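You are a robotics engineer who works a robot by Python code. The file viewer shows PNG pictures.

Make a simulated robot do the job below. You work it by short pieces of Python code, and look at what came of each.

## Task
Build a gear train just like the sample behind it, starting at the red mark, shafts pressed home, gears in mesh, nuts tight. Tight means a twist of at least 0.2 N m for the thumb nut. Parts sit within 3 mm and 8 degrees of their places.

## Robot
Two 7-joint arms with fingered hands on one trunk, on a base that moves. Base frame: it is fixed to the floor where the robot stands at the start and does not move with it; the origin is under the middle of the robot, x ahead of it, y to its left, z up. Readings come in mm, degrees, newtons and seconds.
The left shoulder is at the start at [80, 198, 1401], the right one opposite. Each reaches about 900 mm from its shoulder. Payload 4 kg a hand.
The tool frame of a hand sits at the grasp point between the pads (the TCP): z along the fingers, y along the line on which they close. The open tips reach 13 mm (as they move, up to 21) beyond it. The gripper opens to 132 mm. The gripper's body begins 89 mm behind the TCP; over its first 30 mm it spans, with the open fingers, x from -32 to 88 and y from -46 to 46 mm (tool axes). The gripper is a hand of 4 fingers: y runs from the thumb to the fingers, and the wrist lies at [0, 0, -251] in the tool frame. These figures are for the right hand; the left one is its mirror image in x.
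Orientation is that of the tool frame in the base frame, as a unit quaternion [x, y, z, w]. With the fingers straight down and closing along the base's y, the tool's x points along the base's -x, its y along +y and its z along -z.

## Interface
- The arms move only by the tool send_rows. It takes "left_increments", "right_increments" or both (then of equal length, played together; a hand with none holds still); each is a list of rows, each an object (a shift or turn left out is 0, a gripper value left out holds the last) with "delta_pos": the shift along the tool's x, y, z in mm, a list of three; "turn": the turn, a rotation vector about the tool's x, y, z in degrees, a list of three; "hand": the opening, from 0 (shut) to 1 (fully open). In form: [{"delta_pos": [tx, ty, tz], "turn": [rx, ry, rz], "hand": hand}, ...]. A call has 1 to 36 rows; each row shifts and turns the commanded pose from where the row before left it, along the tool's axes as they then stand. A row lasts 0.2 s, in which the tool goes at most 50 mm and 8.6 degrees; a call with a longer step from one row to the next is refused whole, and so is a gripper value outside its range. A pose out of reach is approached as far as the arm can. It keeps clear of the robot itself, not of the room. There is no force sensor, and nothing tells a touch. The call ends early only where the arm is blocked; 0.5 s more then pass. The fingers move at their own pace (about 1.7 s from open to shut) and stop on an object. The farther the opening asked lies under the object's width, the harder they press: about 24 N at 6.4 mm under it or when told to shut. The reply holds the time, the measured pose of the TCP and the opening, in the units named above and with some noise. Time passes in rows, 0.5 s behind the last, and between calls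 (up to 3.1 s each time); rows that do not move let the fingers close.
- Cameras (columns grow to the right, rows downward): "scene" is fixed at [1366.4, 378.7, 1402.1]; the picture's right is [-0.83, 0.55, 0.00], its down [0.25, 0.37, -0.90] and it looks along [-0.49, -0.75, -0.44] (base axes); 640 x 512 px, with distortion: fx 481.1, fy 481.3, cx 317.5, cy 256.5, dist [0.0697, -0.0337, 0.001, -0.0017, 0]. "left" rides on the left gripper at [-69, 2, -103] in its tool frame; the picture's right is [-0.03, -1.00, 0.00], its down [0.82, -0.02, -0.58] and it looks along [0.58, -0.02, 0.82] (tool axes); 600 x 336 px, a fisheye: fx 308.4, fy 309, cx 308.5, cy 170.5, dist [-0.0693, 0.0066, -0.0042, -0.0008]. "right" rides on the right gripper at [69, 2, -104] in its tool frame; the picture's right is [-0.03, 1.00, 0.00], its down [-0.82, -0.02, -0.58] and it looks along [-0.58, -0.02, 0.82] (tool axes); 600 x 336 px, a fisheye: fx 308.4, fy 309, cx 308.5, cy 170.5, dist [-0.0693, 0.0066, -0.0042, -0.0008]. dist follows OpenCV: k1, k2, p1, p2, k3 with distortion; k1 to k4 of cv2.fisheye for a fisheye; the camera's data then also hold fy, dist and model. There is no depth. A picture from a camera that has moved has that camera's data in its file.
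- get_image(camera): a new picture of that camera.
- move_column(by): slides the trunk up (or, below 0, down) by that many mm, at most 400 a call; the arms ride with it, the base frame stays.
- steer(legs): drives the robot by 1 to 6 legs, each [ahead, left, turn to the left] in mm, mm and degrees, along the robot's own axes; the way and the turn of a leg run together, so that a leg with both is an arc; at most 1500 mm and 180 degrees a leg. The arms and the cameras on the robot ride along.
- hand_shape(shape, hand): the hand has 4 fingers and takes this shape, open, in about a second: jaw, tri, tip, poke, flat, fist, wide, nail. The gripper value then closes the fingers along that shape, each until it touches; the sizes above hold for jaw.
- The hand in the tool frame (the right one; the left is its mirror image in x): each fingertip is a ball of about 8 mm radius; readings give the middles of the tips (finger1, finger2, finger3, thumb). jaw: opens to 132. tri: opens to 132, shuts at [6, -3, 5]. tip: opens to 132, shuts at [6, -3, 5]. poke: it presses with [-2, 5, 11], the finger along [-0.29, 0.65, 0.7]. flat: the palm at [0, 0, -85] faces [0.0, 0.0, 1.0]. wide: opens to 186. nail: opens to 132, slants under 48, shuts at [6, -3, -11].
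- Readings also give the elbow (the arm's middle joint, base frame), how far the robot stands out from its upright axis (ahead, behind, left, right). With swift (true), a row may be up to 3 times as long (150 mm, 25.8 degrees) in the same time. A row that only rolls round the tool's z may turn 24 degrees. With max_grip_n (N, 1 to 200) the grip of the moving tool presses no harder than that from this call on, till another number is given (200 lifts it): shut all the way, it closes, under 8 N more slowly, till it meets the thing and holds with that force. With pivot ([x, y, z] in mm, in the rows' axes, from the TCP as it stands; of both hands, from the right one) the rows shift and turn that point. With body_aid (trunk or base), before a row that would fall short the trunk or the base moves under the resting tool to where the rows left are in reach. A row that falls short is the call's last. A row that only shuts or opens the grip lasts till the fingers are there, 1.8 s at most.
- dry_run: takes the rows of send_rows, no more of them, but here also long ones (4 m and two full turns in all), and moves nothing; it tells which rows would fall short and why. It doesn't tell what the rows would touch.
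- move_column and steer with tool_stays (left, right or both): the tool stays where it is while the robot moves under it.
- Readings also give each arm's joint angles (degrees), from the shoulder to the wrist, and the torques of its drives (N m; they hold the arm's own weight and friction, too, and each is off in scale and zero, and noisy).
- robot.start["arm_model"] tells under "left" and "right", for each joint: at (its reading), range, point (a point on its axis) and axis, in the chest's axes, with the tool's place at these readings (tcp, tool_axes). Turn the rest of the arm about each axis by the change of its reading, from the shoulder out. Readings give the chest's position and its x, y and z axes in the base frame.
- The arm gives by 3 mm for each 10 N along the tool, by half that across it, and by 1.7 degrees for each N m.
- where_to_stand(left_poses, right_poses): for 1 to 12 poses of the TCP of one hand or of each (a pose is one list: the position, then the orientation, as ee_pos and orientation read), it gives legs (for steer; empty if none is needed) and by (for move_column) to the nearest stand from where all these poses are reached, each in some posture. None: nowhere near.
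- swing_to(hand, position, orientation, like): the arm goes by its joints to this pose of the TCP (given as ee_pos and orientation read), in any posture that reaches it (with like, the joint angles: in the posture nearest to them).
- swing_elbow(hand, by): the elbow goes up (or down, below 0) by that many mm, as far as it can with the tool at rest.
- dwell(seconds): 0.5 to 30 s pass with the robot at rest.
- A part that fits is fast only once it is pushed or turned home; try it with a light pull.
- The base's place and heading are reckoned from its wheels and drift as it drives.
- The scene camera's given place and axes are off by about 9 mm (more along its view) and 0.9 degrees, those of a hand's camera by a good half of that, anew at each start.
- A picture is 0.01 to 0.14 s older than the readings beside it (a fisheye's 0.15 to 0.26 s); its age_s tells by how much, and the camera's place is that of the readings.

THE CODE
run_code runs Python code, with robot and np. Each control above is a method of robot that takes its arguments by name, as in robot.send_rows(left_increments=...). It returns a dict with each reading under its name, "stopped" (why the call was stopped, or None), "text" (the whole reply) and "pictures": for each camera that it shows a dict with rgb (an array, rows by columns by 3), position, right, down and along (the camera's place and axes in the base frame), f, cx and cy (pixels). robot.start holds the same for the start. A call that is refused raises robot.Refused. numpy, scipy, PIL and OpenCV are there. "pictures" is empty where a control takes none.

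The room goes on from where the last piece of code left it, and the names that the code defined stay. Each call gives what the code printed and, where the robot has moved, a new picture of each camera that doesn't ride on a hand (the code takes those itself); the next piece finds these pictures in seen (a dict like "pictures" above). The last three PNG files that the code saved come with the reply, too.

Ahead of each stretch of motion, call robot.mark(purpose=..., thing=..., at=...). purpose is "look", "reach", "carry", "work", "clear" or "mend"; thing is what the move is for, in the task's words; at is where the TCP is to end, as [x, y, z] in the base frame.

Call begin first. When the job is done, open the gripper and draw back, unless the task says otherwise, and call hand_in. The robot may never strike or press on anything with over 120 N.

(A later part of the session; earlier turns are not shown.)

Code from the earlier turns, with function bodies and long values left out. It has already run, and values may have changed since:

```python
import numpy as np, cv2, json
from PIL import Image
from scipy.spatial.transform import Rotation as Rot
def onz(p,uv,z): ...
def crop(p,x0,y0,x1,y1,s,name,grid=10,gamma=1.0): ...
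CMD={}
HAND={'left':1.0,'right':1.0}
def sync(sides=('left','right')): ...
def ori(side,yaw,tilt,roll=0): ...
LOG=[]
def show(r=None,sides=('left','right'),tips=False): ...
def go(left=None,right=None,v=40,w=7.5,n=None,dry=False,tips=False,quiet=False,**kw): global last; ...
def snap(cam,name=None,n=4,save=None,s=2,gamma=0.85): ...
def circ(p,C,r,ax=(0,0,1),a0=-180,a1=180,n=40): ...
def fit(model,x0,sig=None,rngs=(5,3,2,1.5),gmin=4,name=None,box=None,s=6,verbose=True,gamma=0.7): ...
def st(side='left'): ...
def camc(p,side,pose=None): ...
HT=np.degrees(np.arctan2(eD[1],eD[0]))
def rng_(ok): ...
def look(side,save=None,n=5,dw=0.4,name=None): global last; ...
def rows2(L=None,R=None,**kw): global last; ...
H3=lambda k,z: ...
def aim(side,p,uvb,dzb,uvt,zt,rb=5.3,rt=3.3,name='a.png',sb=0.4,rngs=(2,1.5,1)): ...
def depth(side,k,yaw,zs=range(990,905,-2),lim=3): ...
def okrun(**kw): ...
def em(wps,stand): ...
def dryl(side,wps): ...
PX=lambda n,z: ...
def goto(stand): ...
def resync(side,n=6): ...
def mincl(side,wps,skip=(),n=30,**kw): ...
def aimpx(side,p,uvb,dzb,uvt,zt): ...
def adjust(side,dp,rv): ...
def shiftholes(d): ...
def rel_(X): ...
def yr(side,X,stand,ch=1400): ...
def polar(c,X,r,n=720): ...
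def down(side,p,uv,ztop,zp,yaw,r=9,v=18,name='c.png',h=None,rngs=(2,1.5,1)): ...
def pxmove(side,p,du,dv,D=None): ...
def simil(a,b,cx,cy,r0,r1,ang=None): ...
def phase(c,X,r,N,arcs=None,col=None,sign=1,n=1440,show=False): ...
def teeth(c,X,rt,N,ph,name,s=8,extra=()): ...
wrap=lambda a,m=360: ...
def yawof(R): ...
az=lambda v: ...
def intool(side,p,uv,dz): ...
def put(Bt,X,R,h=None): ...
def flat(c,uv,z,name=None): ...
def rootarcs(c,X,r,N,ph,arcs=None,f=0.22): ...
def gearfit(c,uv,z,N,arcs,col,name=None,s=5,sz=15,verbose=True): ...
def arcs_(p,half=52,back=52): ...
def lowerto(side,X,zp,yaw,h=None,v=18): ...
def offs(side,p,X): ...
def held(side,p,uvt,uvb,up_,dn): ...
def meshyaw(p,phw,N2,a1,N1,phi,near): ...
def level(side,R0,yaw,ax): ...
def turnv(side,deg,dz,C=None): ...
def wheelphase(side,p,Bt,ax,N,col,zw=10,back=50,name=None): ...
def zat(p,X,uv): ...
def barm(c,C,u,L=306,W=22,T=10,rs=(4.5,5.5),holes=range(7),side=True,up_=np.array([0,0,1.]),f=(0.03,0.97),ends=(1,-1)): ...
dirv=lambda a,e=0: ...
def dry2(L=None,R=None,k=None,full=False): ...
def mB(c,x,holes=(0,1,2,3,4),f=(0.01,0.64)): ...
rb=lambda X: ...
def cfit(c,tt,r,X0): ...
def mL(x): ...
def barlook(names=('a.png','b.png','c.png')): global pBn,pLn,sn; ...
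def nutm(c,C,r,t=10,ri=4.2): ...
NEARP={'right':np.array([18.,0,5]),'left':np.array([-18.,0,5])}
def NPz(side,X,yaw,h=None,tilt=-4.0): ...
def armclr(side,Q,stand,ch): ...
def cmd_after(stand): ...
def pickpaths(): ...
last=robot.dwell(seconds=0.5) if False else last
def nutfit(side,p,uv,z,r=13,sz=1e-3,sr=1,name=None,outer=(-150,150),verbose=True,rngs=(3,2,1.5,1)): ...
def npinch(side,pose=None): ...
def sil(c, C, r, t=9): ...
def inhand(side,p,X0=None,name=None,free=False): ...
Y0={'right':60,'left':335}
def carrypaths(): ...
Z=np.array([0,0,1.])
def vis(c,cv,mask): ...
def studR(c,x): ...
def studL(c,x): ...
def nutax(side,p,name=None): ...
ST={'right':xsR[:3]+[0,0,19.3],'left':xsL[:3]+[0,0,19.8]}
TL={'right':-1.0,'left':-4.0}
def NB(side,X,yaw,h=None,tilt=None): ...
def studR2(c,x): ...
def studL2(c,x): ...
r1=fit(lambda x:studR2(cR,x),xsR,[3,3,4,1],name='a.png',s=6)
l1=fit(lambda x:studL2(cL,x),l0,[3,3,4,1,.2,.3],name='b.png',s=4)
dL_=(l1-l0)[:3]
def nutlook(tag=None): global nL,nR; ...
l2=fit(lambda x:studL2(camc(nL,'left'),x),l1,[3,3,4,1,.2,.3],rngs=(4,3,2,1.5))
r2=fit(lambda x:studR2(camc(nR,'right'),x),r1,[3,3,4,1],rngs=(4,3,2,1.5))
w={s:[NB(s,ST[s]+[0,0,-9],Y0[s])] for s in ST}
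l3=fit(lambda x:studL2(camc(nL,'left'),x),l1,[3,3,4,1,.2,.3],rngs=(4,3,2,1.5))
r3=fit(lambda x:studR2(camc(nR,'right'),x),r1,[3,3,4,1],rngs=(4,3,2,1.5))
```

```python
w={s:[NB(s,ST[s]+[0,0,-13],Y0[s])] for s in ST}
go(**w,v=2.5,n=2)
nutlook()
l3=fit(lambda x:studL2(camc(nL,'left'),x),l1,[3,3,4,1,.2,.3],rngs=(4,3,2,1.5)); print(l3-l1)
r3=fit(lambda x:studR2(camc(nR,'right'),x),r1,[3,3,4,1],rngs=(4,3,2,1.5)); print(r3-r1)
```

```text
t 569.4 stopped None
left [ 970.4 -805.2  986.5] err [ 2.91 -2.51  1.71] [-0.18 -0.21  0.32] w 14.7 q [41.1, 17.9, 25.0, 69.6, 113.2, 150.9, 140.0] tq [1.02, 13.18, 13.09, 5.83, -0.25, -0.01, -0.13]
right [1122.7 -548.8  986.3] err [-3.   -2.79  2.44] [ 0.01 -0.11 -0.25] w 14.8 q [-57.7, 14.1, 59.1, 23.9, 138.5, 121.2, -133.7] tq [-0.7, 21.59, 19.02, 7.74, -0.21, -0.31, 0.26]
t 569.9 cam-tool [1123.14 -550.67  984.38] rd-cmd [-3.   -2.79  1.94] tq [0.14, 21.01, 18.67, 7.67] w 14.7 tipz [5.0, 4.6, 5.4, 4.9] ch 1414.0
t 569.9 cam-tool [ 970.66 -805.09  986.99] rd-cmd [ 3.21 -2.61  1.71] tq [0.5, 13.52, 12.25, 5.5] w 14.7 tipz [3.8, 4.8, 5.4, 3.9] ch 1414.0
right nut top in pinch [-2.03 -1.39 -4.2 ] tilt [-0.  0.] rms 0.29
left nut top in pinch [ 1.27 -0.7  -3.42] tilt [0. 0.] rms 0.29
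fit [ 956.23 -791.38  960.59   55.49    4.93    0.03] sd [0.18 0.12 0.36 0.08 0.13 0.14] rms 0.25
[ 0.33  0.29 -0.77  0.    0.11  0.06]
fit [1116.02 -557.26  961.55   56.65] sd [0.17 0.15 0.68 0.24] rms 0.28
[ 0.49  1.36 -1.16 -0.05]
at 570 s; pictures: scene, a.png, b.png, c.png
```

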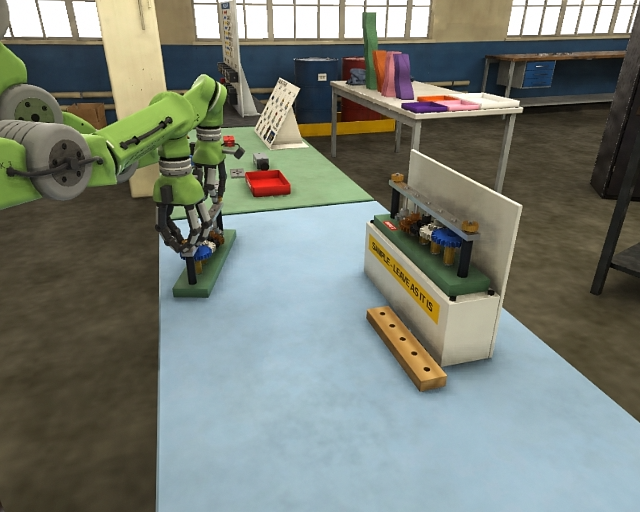

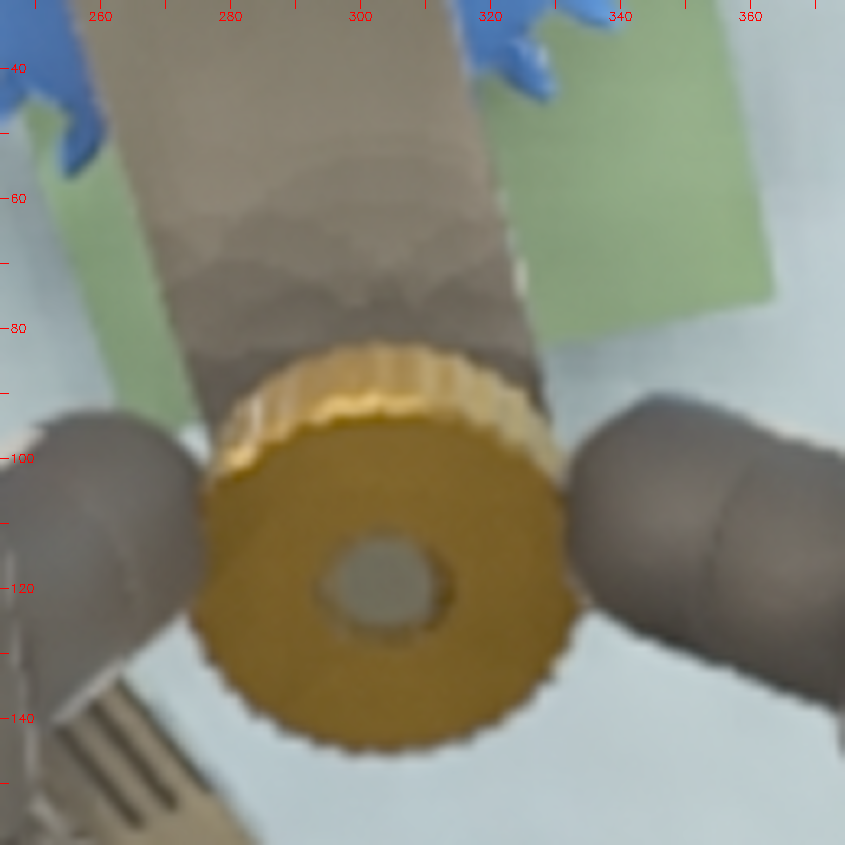

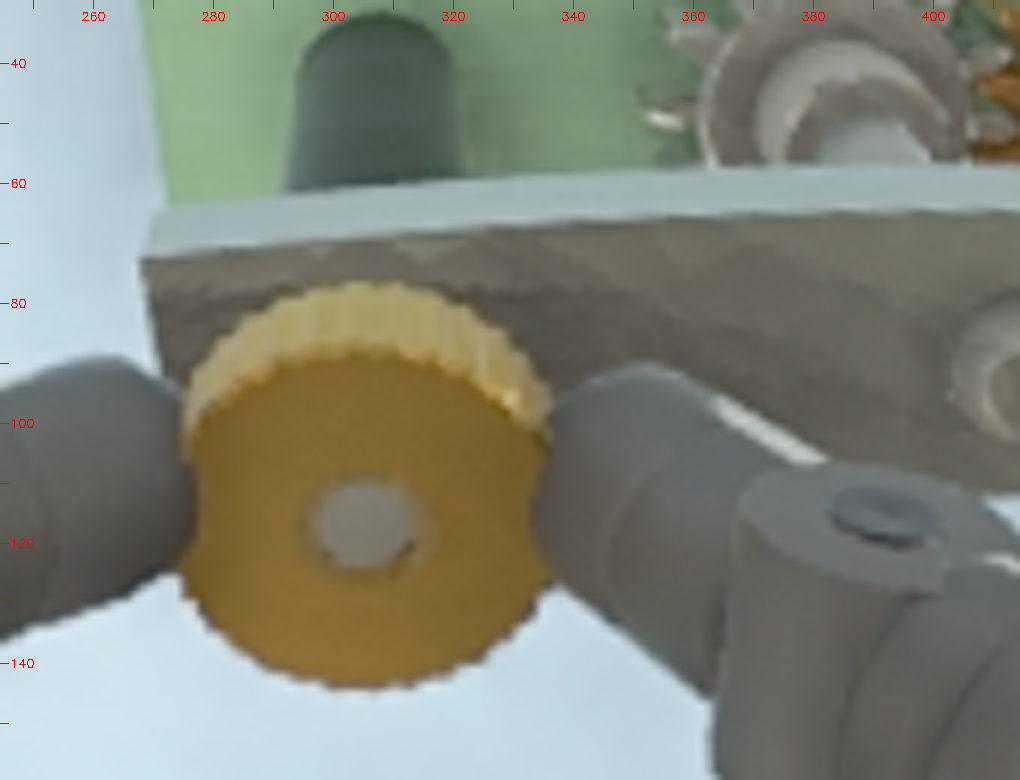

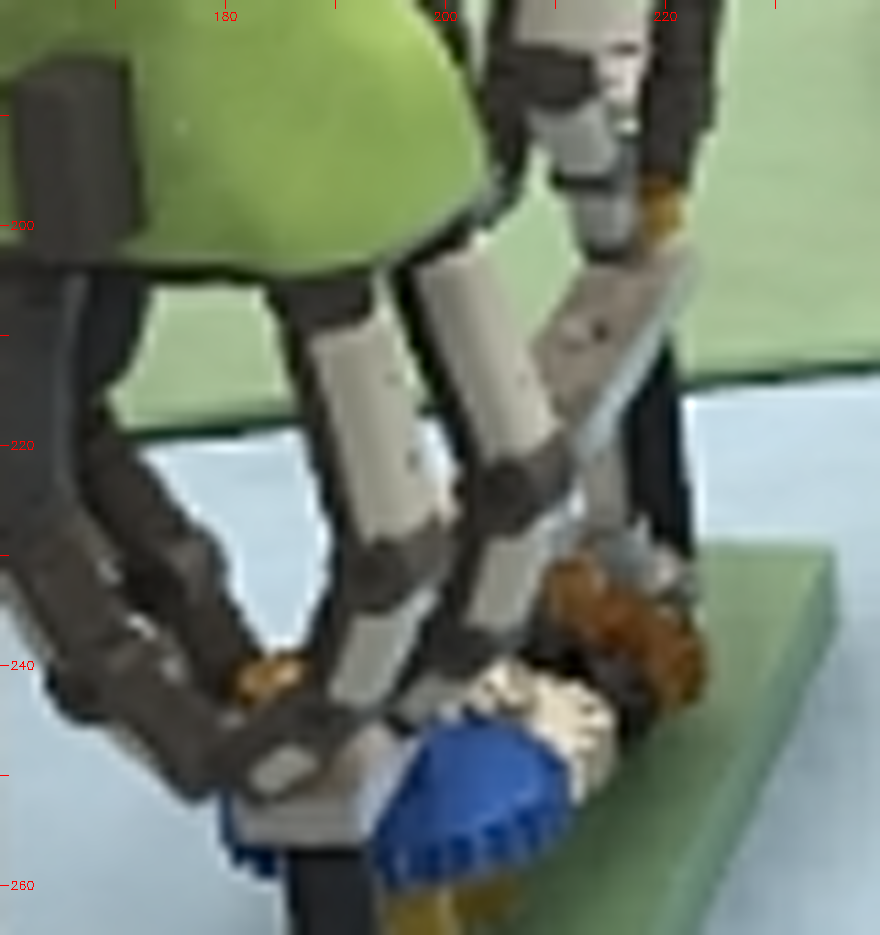

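```python
PV={'right':NEARP['right']+[-1.9,-1.39,0],'left':NEARP['left']+[1.0,-0.7,0]}
AX={s:CMD[s][0]+CMD[s][1]@PV[s] for s in PV}; YW=dict(Y0)
def NS(side,yaw,tilt,dz=0,h=None):
    R=ori(side,HT+yaw,tilt); return (AX[side]+[0,0,dz]-R@PV[side],R,h)
def profile(n):
    v=np.minimum(1,np.minimum(np.arange(n)+0.7,n-np.arange(n)-0.3)/2.0); return np.cumsum(v)/v.sum()
def sendposes(PS,quiet=False,dry=False,**kw):
    global last
    out={}; new={}
    for s,L in PS.items():
        P,R=CMD[s]; o=[]; hh=HAND[s]
        for w in L:
            row={'delta_pos':(R.T@(w[0]-P)).round(4).tolist(),'turn':np.degrees(Rot.from_matrix(R.T@w[1]).as_rotvec()).round(4).tolist()}
            if w[2] is not None: row['hand']=float(w[2]); hh=float(w[2])
            if np.abs(row['delta_pos']).max()<1e-3 and np.abs(row['turn']).max()<1e-3 and w[2] is not None: row={'hand':float(w[2])}
            o.append(row); P,R=w[0],w[1]
        out[s+'_increments']=o; new[s]=(P,R,hh)
    if dry:
        r=robot.dry_run(**out); return 'every row' in r['text'] or r['text'].split('\n')[0]
    r=robot.send_rows(**out,**kw); last=r; LOG.append(r)
    for s,(P,R,hh) in new.items(): CMD[s]=(P,R); HAND[s]=hh
    if not quiet or r['stopped']: show(r,list(PS),True)
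    if r['stopped']: print(r['text']); sync(list(PS))
    return r
def stroke(dy,dz,tilt=None,rate=15,**kw):
    """dy,dz,tilt: dicts by side"""
    n=int(np.ceil(max(abs(v) for v in dy.values())/rate+1.7)); f=profile(n); tilt=tilt or TL
    PS={s:[NS(s,YW[s]+dy[s]*a,TL[s]+(tilt[s]-TL[s])*a,dz[s]*a) for a in f] for s in dy}
    ok=sendposes(PS,dry=True)
    if ok is not True: print(ok); return
    try: sendposes(PS,**kw)
    except robot.Refused as e:
        print('refused:',e); sendposes(PS,swift=True,**kw)
    for s in dy: YW[s]+=dy[s]; TL[s]=tilt[s]; AX[s]=AX[s]+[0,0,dz[s]]
B2=lambda v:{'left':v,'right':v}
robot.mark(purpose='work',thing='thumb nuts',at=CMD['right'][0].round(0).tolist())
n0R,n0L=nR,nL
stroke(B2(-140),{'left':-0.8,'right':-1.3},{'left':-5,'right':-4})
nutlook(); crop(nR,0,0,600,336,2,'r.png',gamma=.7); crop(nL,0,0,600,336,2,'l.png',gamma=.7); crop(snap('scene',n=8),160,180,240,265,11,'c.png',gamma=0.8)
```

```text
refused: row 2 steps farther than a row can; nothing moved
t 572.8 stopped None
left [ 942.6 -793.2  986.9] err [ 3.66 -2.96  2.62] [ 0.2  -0.07  0.37] w 14.3 q [41.6, 11.0, 38.5, 60.5, 132.9, 133.6, 15.0] tq [0.44, 13.08, 13.3, 5.52, -0.42, -0.02, -0.05]
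  tips tri [[-18.6, 16.6, 3.8], [19.0, 6.3, 4.8], [18.6, -5.0, 5.4], [-18.9, -18.2, 3.9]]
right [1113.9 -575.8  986.4] err [-0.96 -1.91  3.01] [ 0.02  0.02 -0.34] w 14.7 q [-57.9, 21.6, 36.0, 46.5, 138.1, 126.0, 4.4] tq [-1.24, 24.82, 19.59, 8.22, 0.21, -0.42, 0.24]
  tips tip [[18.1, 16.5, 5.0], [-18.2, 5.2, 4.0], [-18.1, -5.6, 4.0], [18.3, -17.9, 5.2]]
t 573.3 cam-tool [1113.99 -577.16  986.43] rd-cmd [-1.06 -1.91  3.01] tq [-1.29, 24.58, 19.42, 8.39] w 14.7 tipz [5.0, 4.0, 4.0, 5.2] ch 1414.7
t 573.3 cam-tool [ 944.52 -794.55  985.52] rd-cmd [ 3.66 -2.96  2.52] tq [0.76, 13.1, 13.43, 5.9] w 14.4 tipz [3.8, 4.8, 5.4, 3.9] ch 1414.7
right nut top in pinch [ 1.25 -1.   -3.17] tilt [-0. -0.] rms 0.28
left nut top in pinch [ 1.98 -0.78 -2.81] tilt [ 0. -0.] rms 0.29
at 573 s; pictures: scene, r.png, l.png, c.png
```

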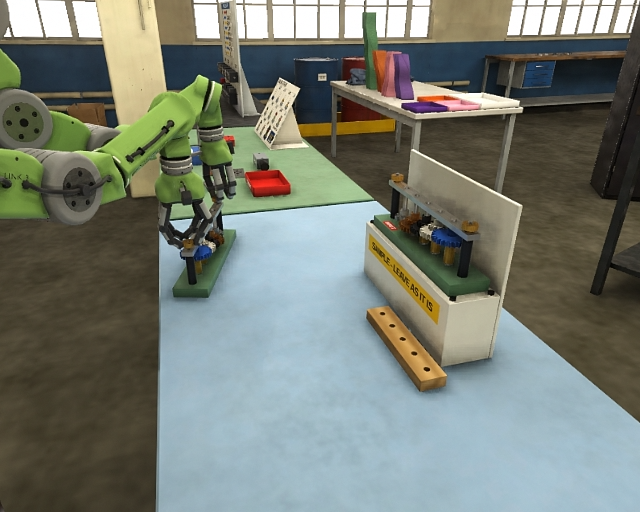

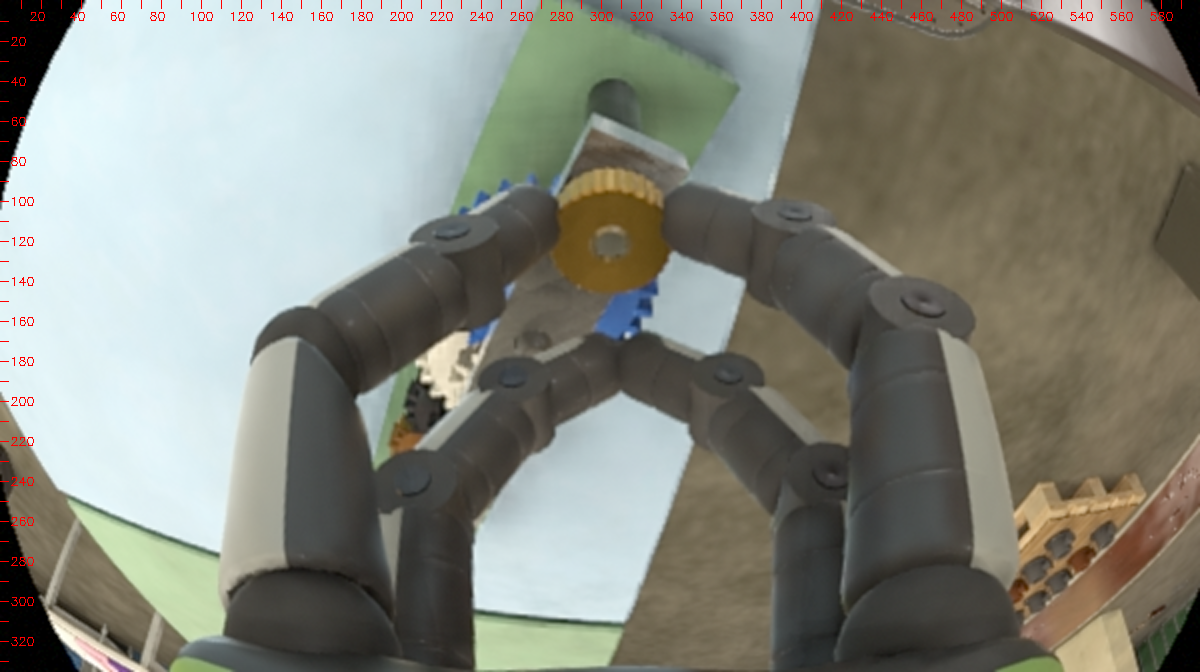

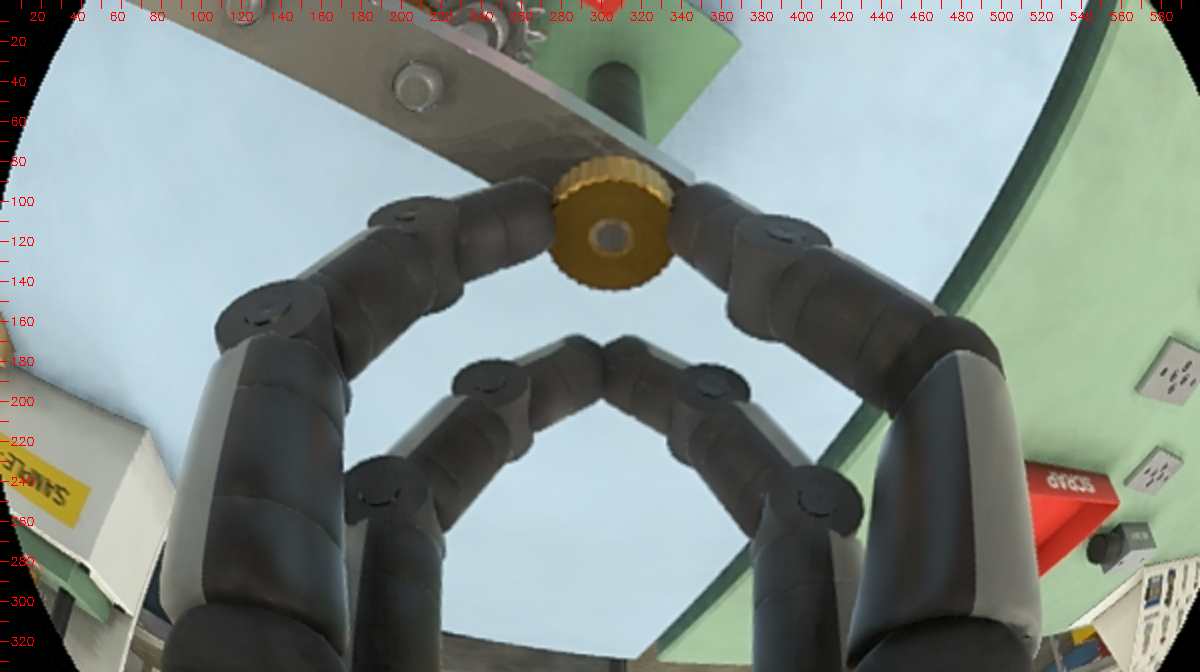

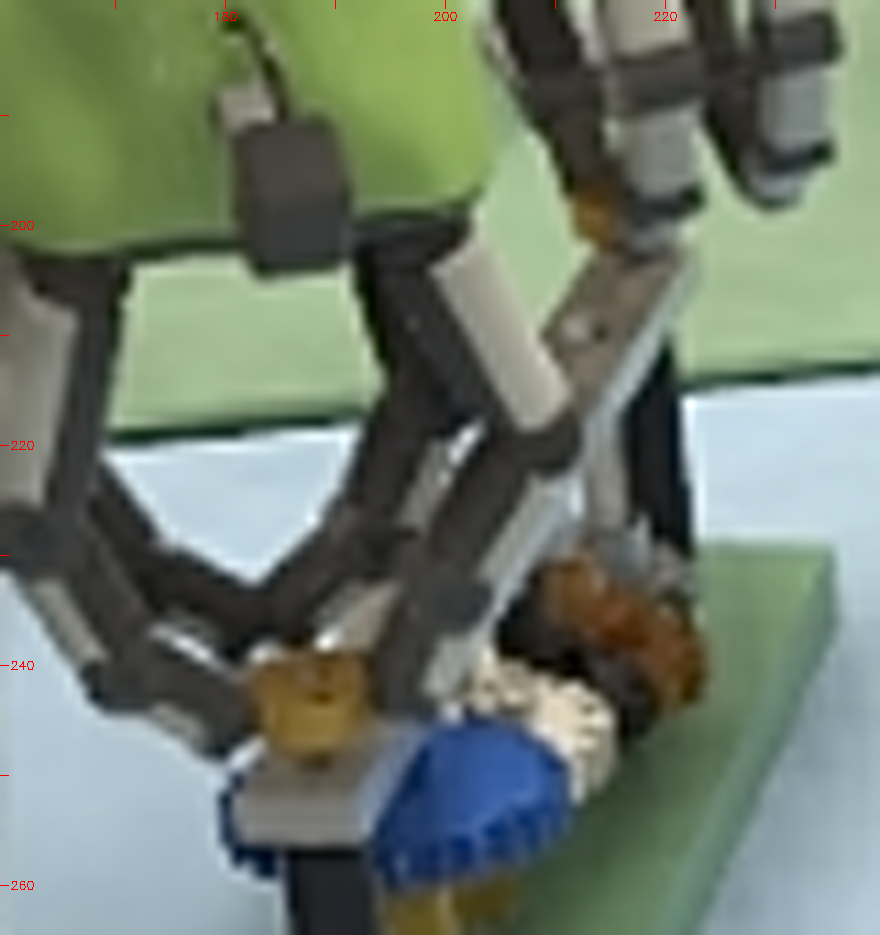

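```python
def nutstate(side,p,uv=None,name=None,dz0=0):
    c=camc(p,side); P,R=p['cmd']; X0=npinch(side,p['cmd'])+[0,0,3.5]
    X0=onz(c,uv,X0[2]) if uv is not None else np.r_[AX[side][:2],X0[2]]
    m0=lambda y:[(c,circ(c,y[:3],12.27,a0=125,a1=235,n=30)),(c,circ(c,y[:3]-Z*9.7,12.27,a0=-45,a1=45,n=20)),(c,circ(c,y[:3],12.0,a0=-50,a1=50,n=20))]
    y=fit(m0,X0,[2,2,2],rngs=(3,2,1.5,1),verbose=False)
    y=fit(lambda y:m0(y)+[(c,circ(c,y[:3]+Z*y[3],2.85,n=24))],[*y,dz0],[1,1,1,3],rngs=(2,1.5,1),name=name,s=8,verbose=False,gamma=0.6)
    print(side,'top in pinch',R.T@(y[:3]-npinch(side,p['cmd'])),'top',y[:3],'stud above nut %.2f'%y[3],'rms %.2f'%fit.rms); return y
nutstate('right',n0R,(303.5,120)); nutstate('left',n0L,(305.3,117))
nutstate('right',nR,(304.7,121),'a.png'); nutstate('left',nL,(305.8,118),'b.png')
sv=[cv2.resize(p['rgb'][70:155,260:350],None,fx=6,fy=6,interpolation=cv2.INTER_CUBIC) for p in (n0R,nR,n0L,nL)]
Image.fromarray(np.vstack([np.hstack(sv[:2]),np.hstack(sv[2:])])).save('c.png')
```

```text
right top in pinch [-2.09 -1.51 -4.06] top [1115.3  -558.11  982.64] stud above nut -0.43 rms 0.28
left top in pinch [ 1.25 -0.73 -3.43] top [ 955.46 -791.24  982.05] stud above nut -0.23 rms 0.27
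right top in pinch [-2.89 -1.08 -3.92] top [1115.37 -558.86  981.26] stud above nut 0.31 rms 0.28
left top in pinch [ 2.03 -0.84 -2.66] top [ 954.63 -791.37  980.56] stud above nut 0.14 rms 0.27
at 573 s; pictures: a.png, b.png, c.png
```

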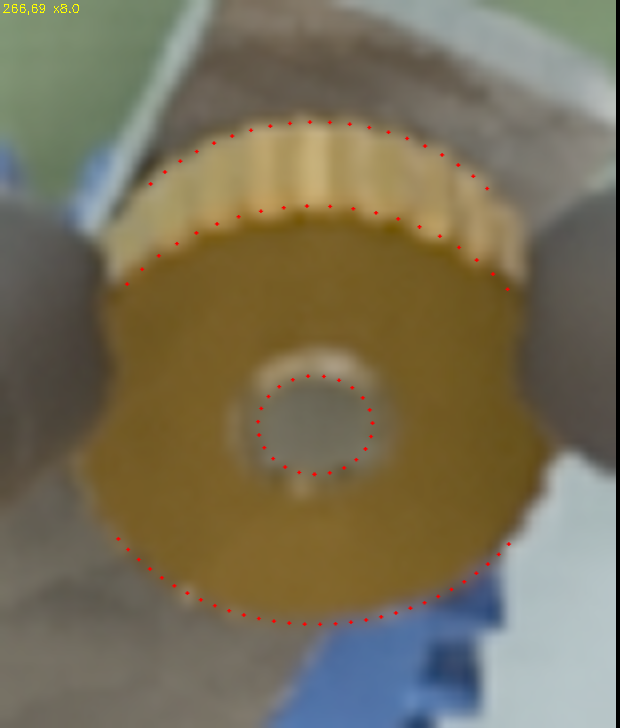

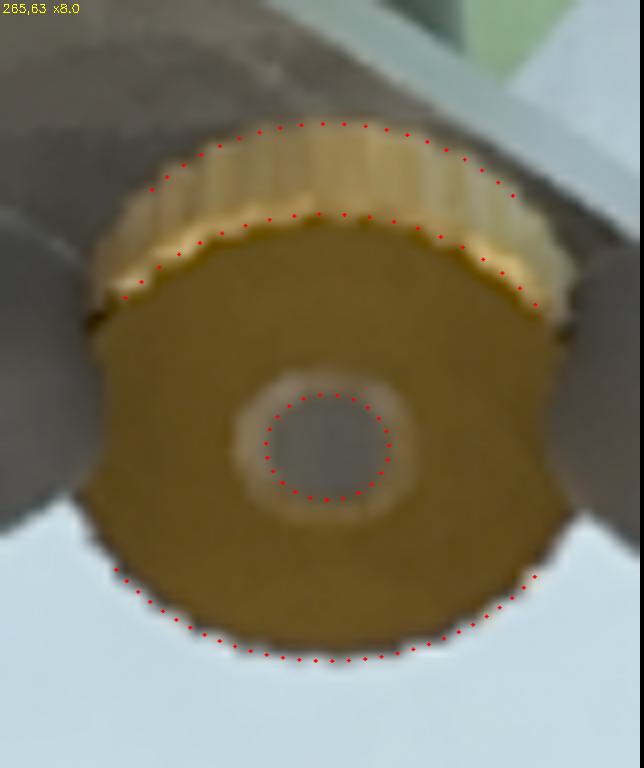

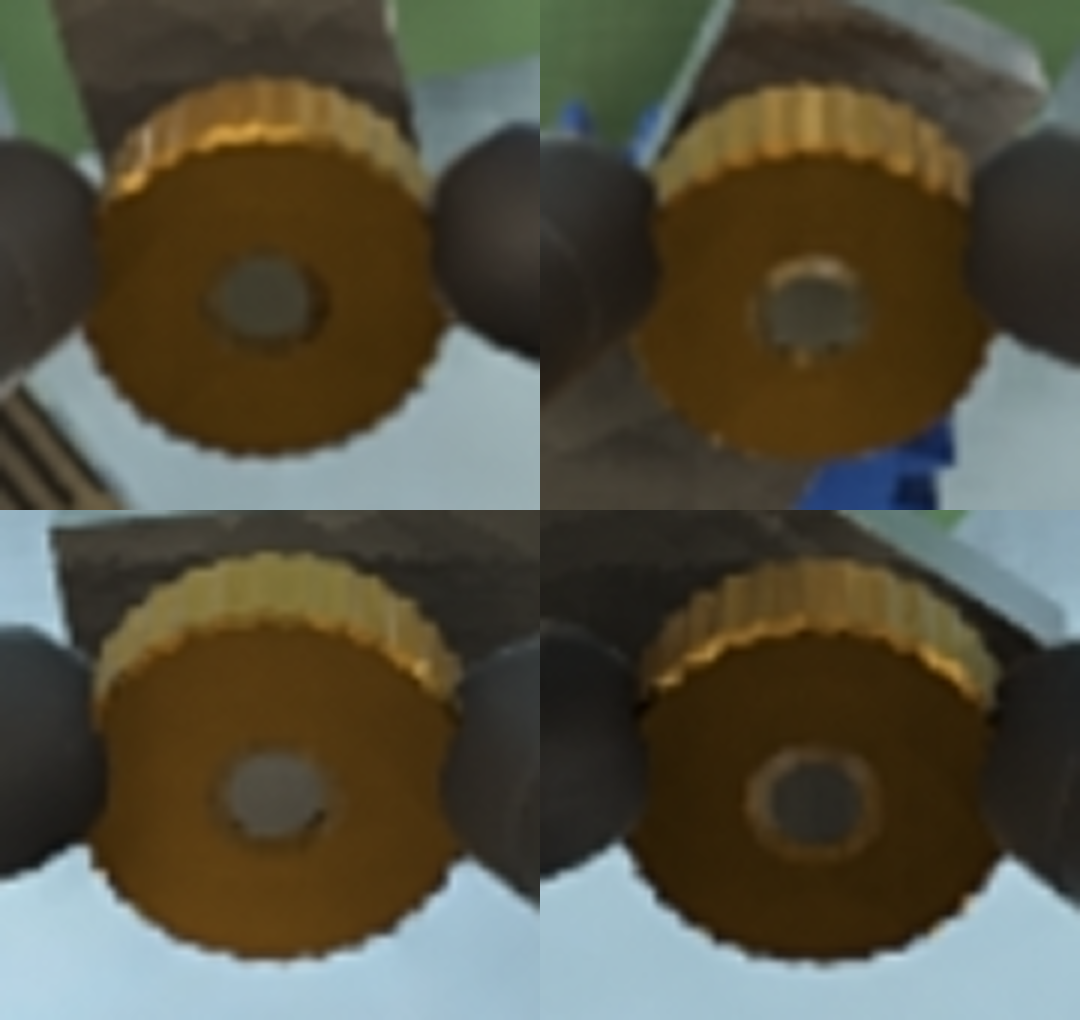

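```python
def stroke(dy,dz,tilt=None,rate=16,**kw):
    n=int(np.ceil(max(abs(v) for v in dy.values())/rate+1.7)); f=profile(n); tilt=tilt or TL
    PS={s:[NS(s,YW[s]+dy[s]*a,TL[s]+(tilt[s]-TL[s])*a,dz[s]*a) for a in f] for s in dy}
    ok=sendposes(PS,dry=True)
    if ok is not True: print(ok); return False
    sendposes(PS,swift=True,**kw)
    for s in dy: YW[s]+=dy[s]; TL[s]=tilt[s]; AX[s]=AX[s]+[0,0,dz[s]]
    return not last['stopped']
stroke({'left':-160,'right':-150},B2(-0.4))
nR=look('right'); nL=look('left',dw=0); st('right'); st('left')
yR_=nutstate('right',nR,(304.7,121),'a.png',0.8); yL_=nutstate('left',nL,(305.8,118),'b.png',0.7)
crop(nR,180,0,430,200,4,'c.png',gamma=.7)
```

```text
t 576.1 stopped None
left [ 973.9 -790.2  986.2] err [ 2.64 -3.64  2.32] [ 0.01 -0.23  0.19] w 14.4 q [41.3, 4.8, 66.9, 26.6, 132.5, 129.8, -143.0] tq [0.72, 11.79, 13.71, 5.54, -0.57, -0.03, -0.01]
  tips tri [[-17.0, 16.3, 3.9], [19.0, 6.3, 4.8], [18.6, -5.0, 5.4], [-19.0, -19.1, 3.9]]
right [1105.7 -548.7  985.7] err [-1.79 -4.38  2.71] [-0.31 -0.24 -0.33] w 14.9 q [-58.0, 29.0, 18.1, 60.4, 123.0, 139.2, 143.9] tq [1.14, 23.75, 18.55, 7.81, -0.97, -0.96, 0.23]
  tips tip [[18.1, 16.5, 5.0], [-18.2, 5.2, 4.0], [-18.1, -5.6, 4.0], [18.4, -18.4, 5.3]]
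t 576.6 cam-tool [1107.39 -549.38  985.69] rd-cmd [-1.79 -4.48  2.61] tq [1.04, 23.57, 17.47, 7.42] w 14.9 tipz [5.0, 4.0, 4.0, 5.3] ch 1414.4
t 576.6 cam-tool [ 974.88 -789.8   984.02] rd-cmd [ 2.74 -3.44  2.32] tq [1.13, 12.01, 13.33, 5.33] w 14.4 tipz [3.9, 4.8, 5.4, 3.9] ch 1414.4
right top in pinch [-2.98 -1.33 -3.24] top [1114.74 -557.36  980.18] stud above nut 0.84 rms 0.26
left top in pinch [ 0.91 -1.55 -3.95] top [ 954.74 -790.59  981.35] stud above nut 0.73 rms 0.33
at 577 s; pictures: scene, a.png, b.png, c.png
```

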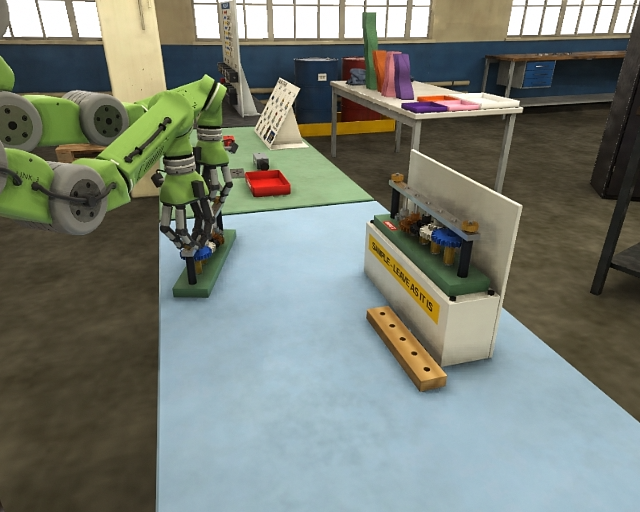

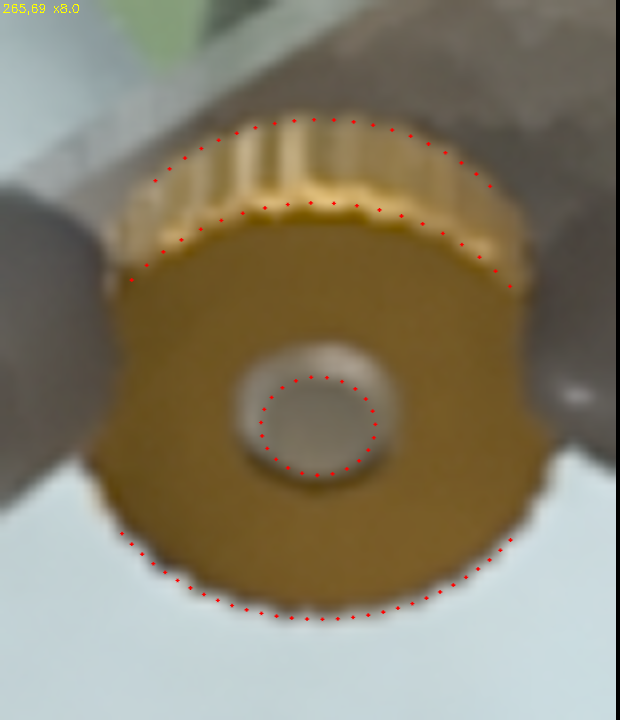

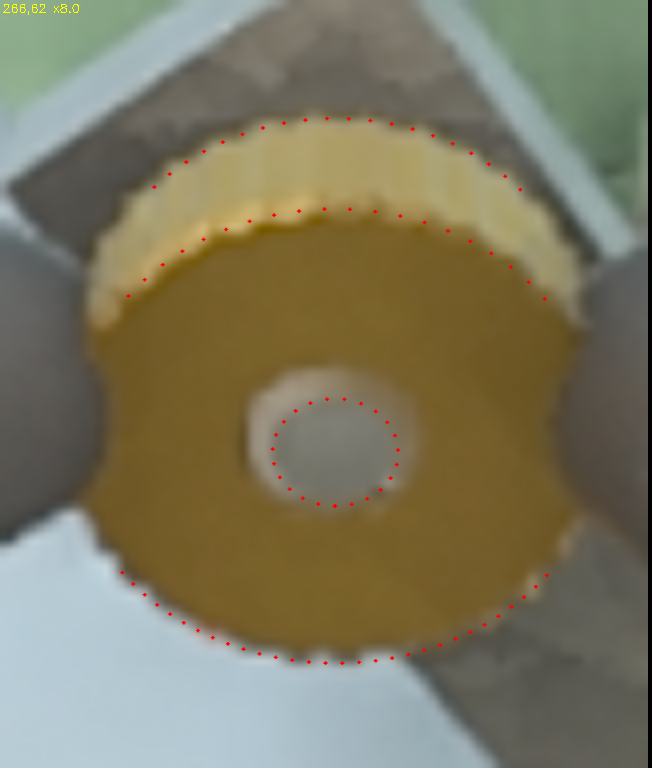

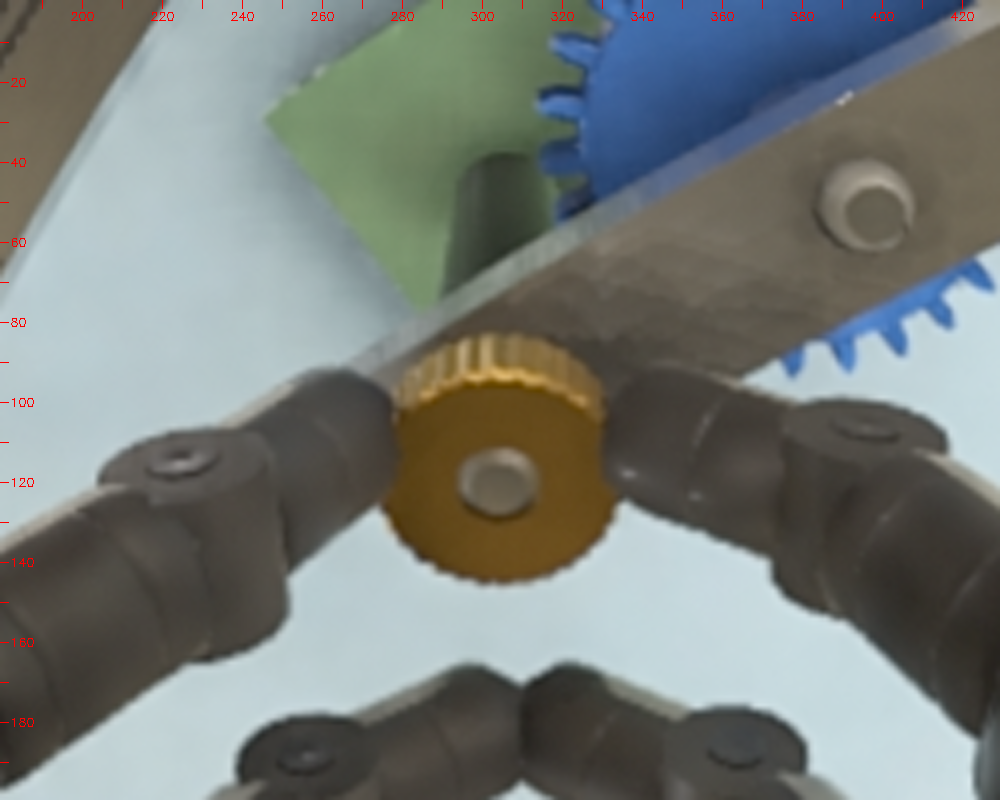

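```python
def back(sides,yaw,tilt,ax,h=0.24,rate=23,lift=0):
    """open, swing back round the stud; ends at the axis point ax (pinch level)"""
    n=int(np.ceil(max(abs(yaw[s]-YW[s]) for s in sides)/rate+1.7)); f=profile(n); PS={}
    for s in sides:
        a0=CMD[s][0]+CMD[s][1]@PVN[s]; PV[s]=PVN[s].copy(); L=[(CMD[s][0],CMD[s][1],h)]
        for a in f:
            k=min(1,a*4); AX[s]=a0+(np.array(ax[s])-a0)*k
            L.append(NS(s,YW[s]+(yaw[s]-YW[s])*a,TL[s]+(tilt[s]-TL[s])*k,lift*min(1,a*5,(1-a)*5)))
        PS[s]=L
    ok=sendposes(PS,dry=True)
    if ok is not True: print(ok); return False
    sendposes(PS,swift=True)
    for s in sides: YW[s]=yaw[s]; TL[s]=tilt[s]
    return not last['stopped']
PVN={'right':NEARP['right']+[0,-1.0,0],'left':NEARP['left']+[0,-0.9,0]}
back(['left','right'],{'left':350,'right':72},B2(-5),{'right':[1115.2,-558.0,977.5],'left':[955.2,-791.2,977.5]})
nR=look('right',dw=0); nL=look('left',dw=0); st('right'); st('left')
yR_=nutstate('right',nR,None,'a.png',0.8); yL_=nutstate('left',nL,None,'b.png',0.7)
crop(nR,180,0,430,200,4,'c.png',gamma=.7)
```

```text
t 581.3 stopped None
left [ 976.2 -803.3  986.1] err [ 5.68 -3.6   2.05] [ 0.06 -0.06  0.64] w 31.8 q [41.1, 19.4, 21.9, 71.2, 109.4, 155.3, 151.4] tq [0.89, 14.09, 12.97, 5.47, -0.06, -0.08, -0.04]
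  tips tri [[-18.3, 23.7, 6.0], [18.5, 23.7, 5.0], [18.4, -23.8, 6.2], [-18.2, -24.2, 5.1]]
right [1121.6 -545.6  986.2] err [-2.57 -2.65  2.15] [-0.02 -0.07 -0.09] w 32.4 q [-57.9, 19.6, 52.8, 23.8, 134.3, 126.0, -148.7] tq [-0.19, 22.87, 17.9, 6.86, 0.0, 0.0, 0.2]
  tips tip [[18.1, 23.7, 5.1], [-18.2, 24.5, 5.8], [-18.2, -23.8, 4.5], [18.7, -24.2, 4.5]]
t 581.3 cam-tool [1122.74 -547.98  987.69] rd-cmd [-2.57 -2.65  2.15] tq [-0.19, 22.87, 17.9, 6.86] w 32.4 tipz [5.1, 5.8, 4.5, 4.5] ch 1414.9
t 581.3 cam-tool [ 974.98 -803.33  986.13] rd-cmd [ 5.68 -3.6   2.05] tq [0.89, 14.09, 12.97, 5.47] w 31.8 tipz [6.0, 5.0, 6.2, 5.1] ch 1414.9
right top in pinch [ 0.71 -1.   -3.11] top [1114.65 -558.81  980.54] stud above nut 0.75 rms 0.30
left top in pinch [-0.81 -1.41 -3.14] top [ 954.45 -790.27  980.56] stud above nut 0.88 rms 0.31
at 581 s; pictures: scene, a.png, b.png, c.png
```

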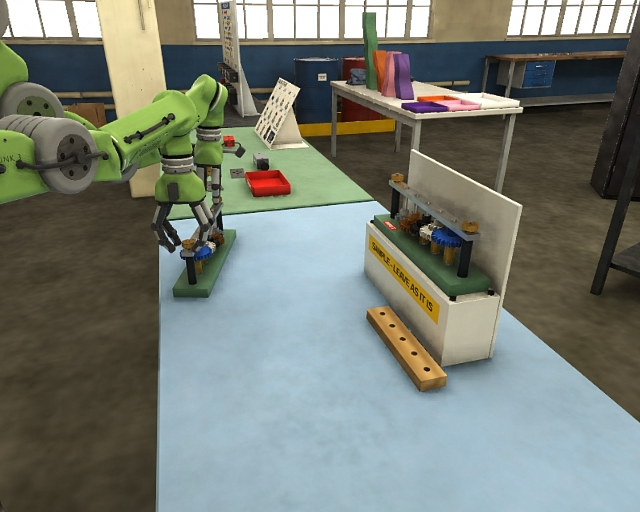

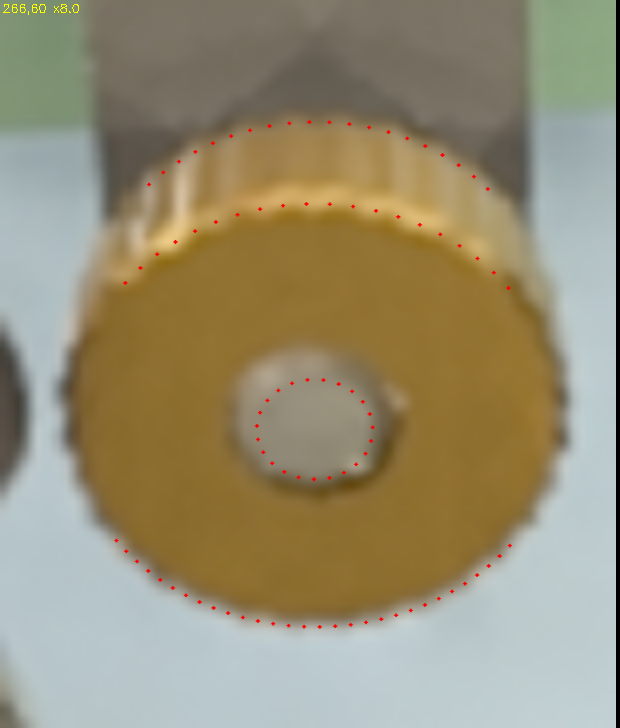

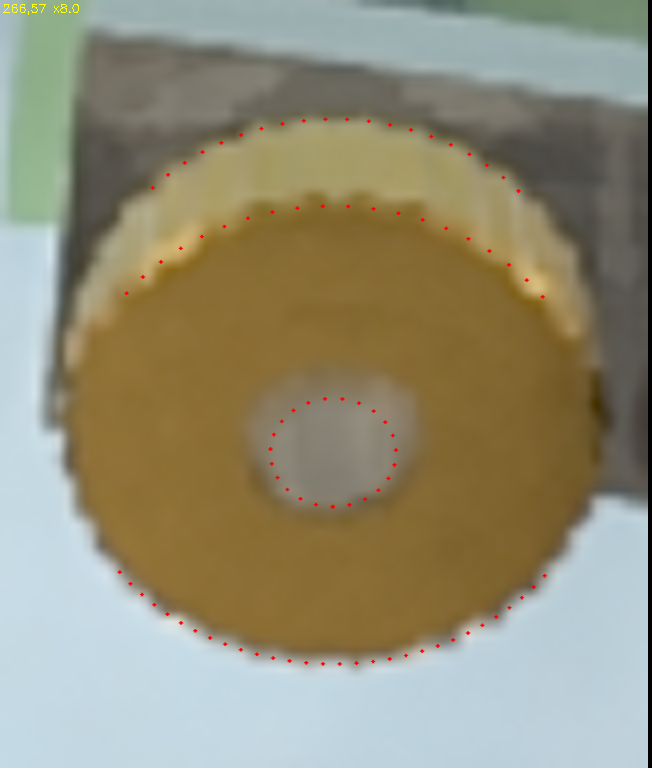

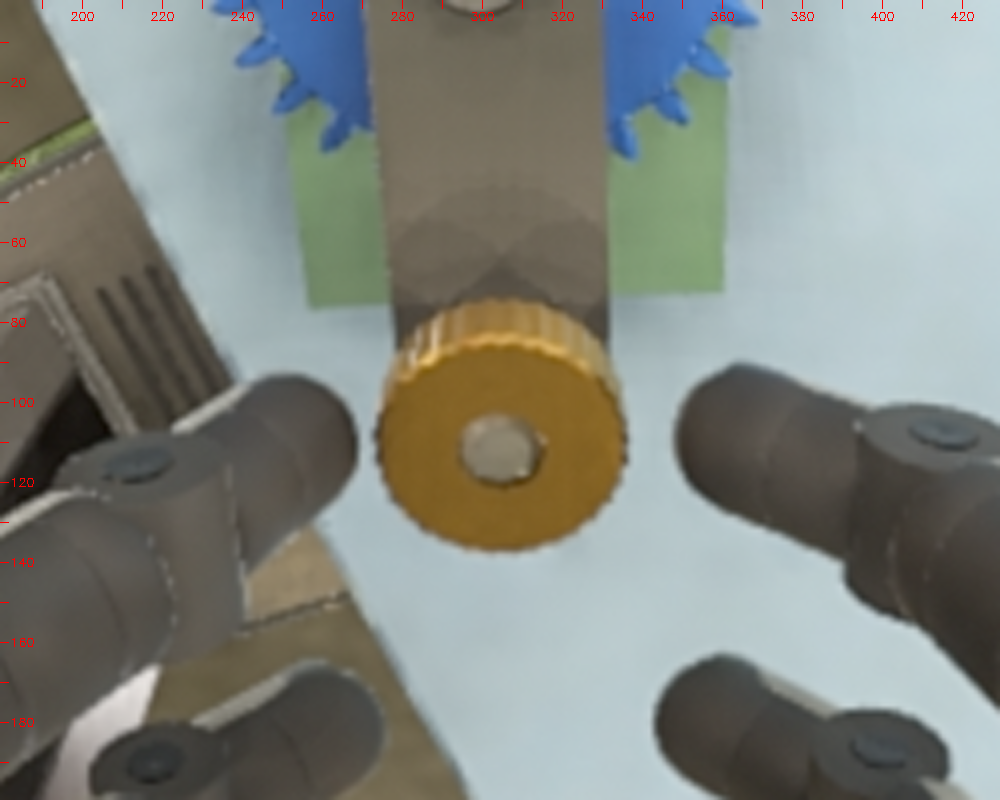

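```python
def shut(sides,n=12,wait=2):
    PS={s:[(CMD[s][0],CMD[s][1],0.0)]+[(CMD[s][0],CMD[s][1],None)]*wait for s in sides}; sendposes(PS,max_grip_n=n,quiet=True)
def state(sides=('right','left'),dz0=(1,1),dw=0):
    global nR,nL
    o={}
    for s,d in zip(sides,dz0):
        p=look(s,dw=dw); dw=0; st(s); o[s]=nutstate(s,p,None,'a.png' if s=='right' else 'b.png',d)
        if s=='right': nR=p
        else: nL=p
    return o
def closestroke(dy,dz,n=12,rate=17):
    sides=list(dy); N=int(np.ceil(max(abs(v) for v in dy.values())/rate+1.7)); f=profile(N)
    PS={s:[(CMD[s][0],CMD[s][1],0.0),(CMD[s][0],CMD[s][1],None),(CMD[s][0],CMD[s][1],None)]+[NS(s,YW[s]+dy[s]*a,TL[s],dz[s]*a) for a in f] for s in sides}
    ok=sendposes(PS,dry=True)
    if ok is not True: print(ok); return False
    sendposes(PS,swift=True,max_grip_n=n)
    for s in dy: YW[s]+=dy[s]; AX[s]=AX[s]+[0,0,dz[s]]
    return not last['stopped']
AX['right'][:2]+=[-0.2,-0.3]; AX['left'][:2]+=[-0.3,0.3]
closestroke({'left':-325,'right':-312},B2(-1.15))
o=state(dz0=(2,2)); crop(snap('scene',n=8),160,180,240,265,11,'c.png',gamma=0.8)
```

```text
t 586.9 stopped None
left [ 976.  -792.7  984.1] err [ 3.68 -3.63  1.2 ] [-0.05  0.05  0.02] w 11.6 q [41.3, 4.7, 64.9, 29.2, 131.6, 129.9, -153.4] tq [1.27, 14.23, 14.86, 6.33, -0.6, -0.4, -0.03]
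  tips tri [[-18.2, 15.8, 4.6], [18.2, 6.4, 3.9], [18.3, -4.0, 3.6], [-19.2, -17.7, 6.2]]
right [1108.9 -544.2  986. ] err [-0.92 -2.64  3.1 ] [-0.27  0.02 -0.35] w 15.5 q [-58.2, 31.2, 13.7, 62.5, 120.8, 141.0, 152.4] tq [0.21, 24.26, 16.93, 7.28, -0.44, -0.62, 0.3]
  tips tip [[17.9, 16.5, 4.0], [-18.6, 2.0, 4.7], [-18.2, -7.3, 4.6], [19.2, -18.7, 4.3]]
t 586.9 cam-tool [1110.02 -546.19  986.1 ] rd-cmd [-0.92 -2.64  3.1 ] tq [0.21, 24.26, 16.93, 7.28] w 15.5 tipz [4.0, 4.7, 4.6, 4.3] ch 1417.9
right top in pinch [ 0.31 -0.96 -2.43] top [1115.08 -558.82  978.74] stud above nut 1.82 rms 0.30
t 586.9 cam-tool [ 977.31 -792.43  983.92] rd-cmd [ 3.68 -3.63  1.2 ] tq [1.27, 14.23, 14.86, 6.33] w 11.6 tipz [4.6, 3.9, 3.6, 6.2] ch 1417.9
left top in pinch [-0.17 -1.04 -4.24] top [ 954.35 -790.84  980.56] stud above nut 1.90 rms 0.34
at 587 s; pictures: scene, a.png, b.png, c.png
```

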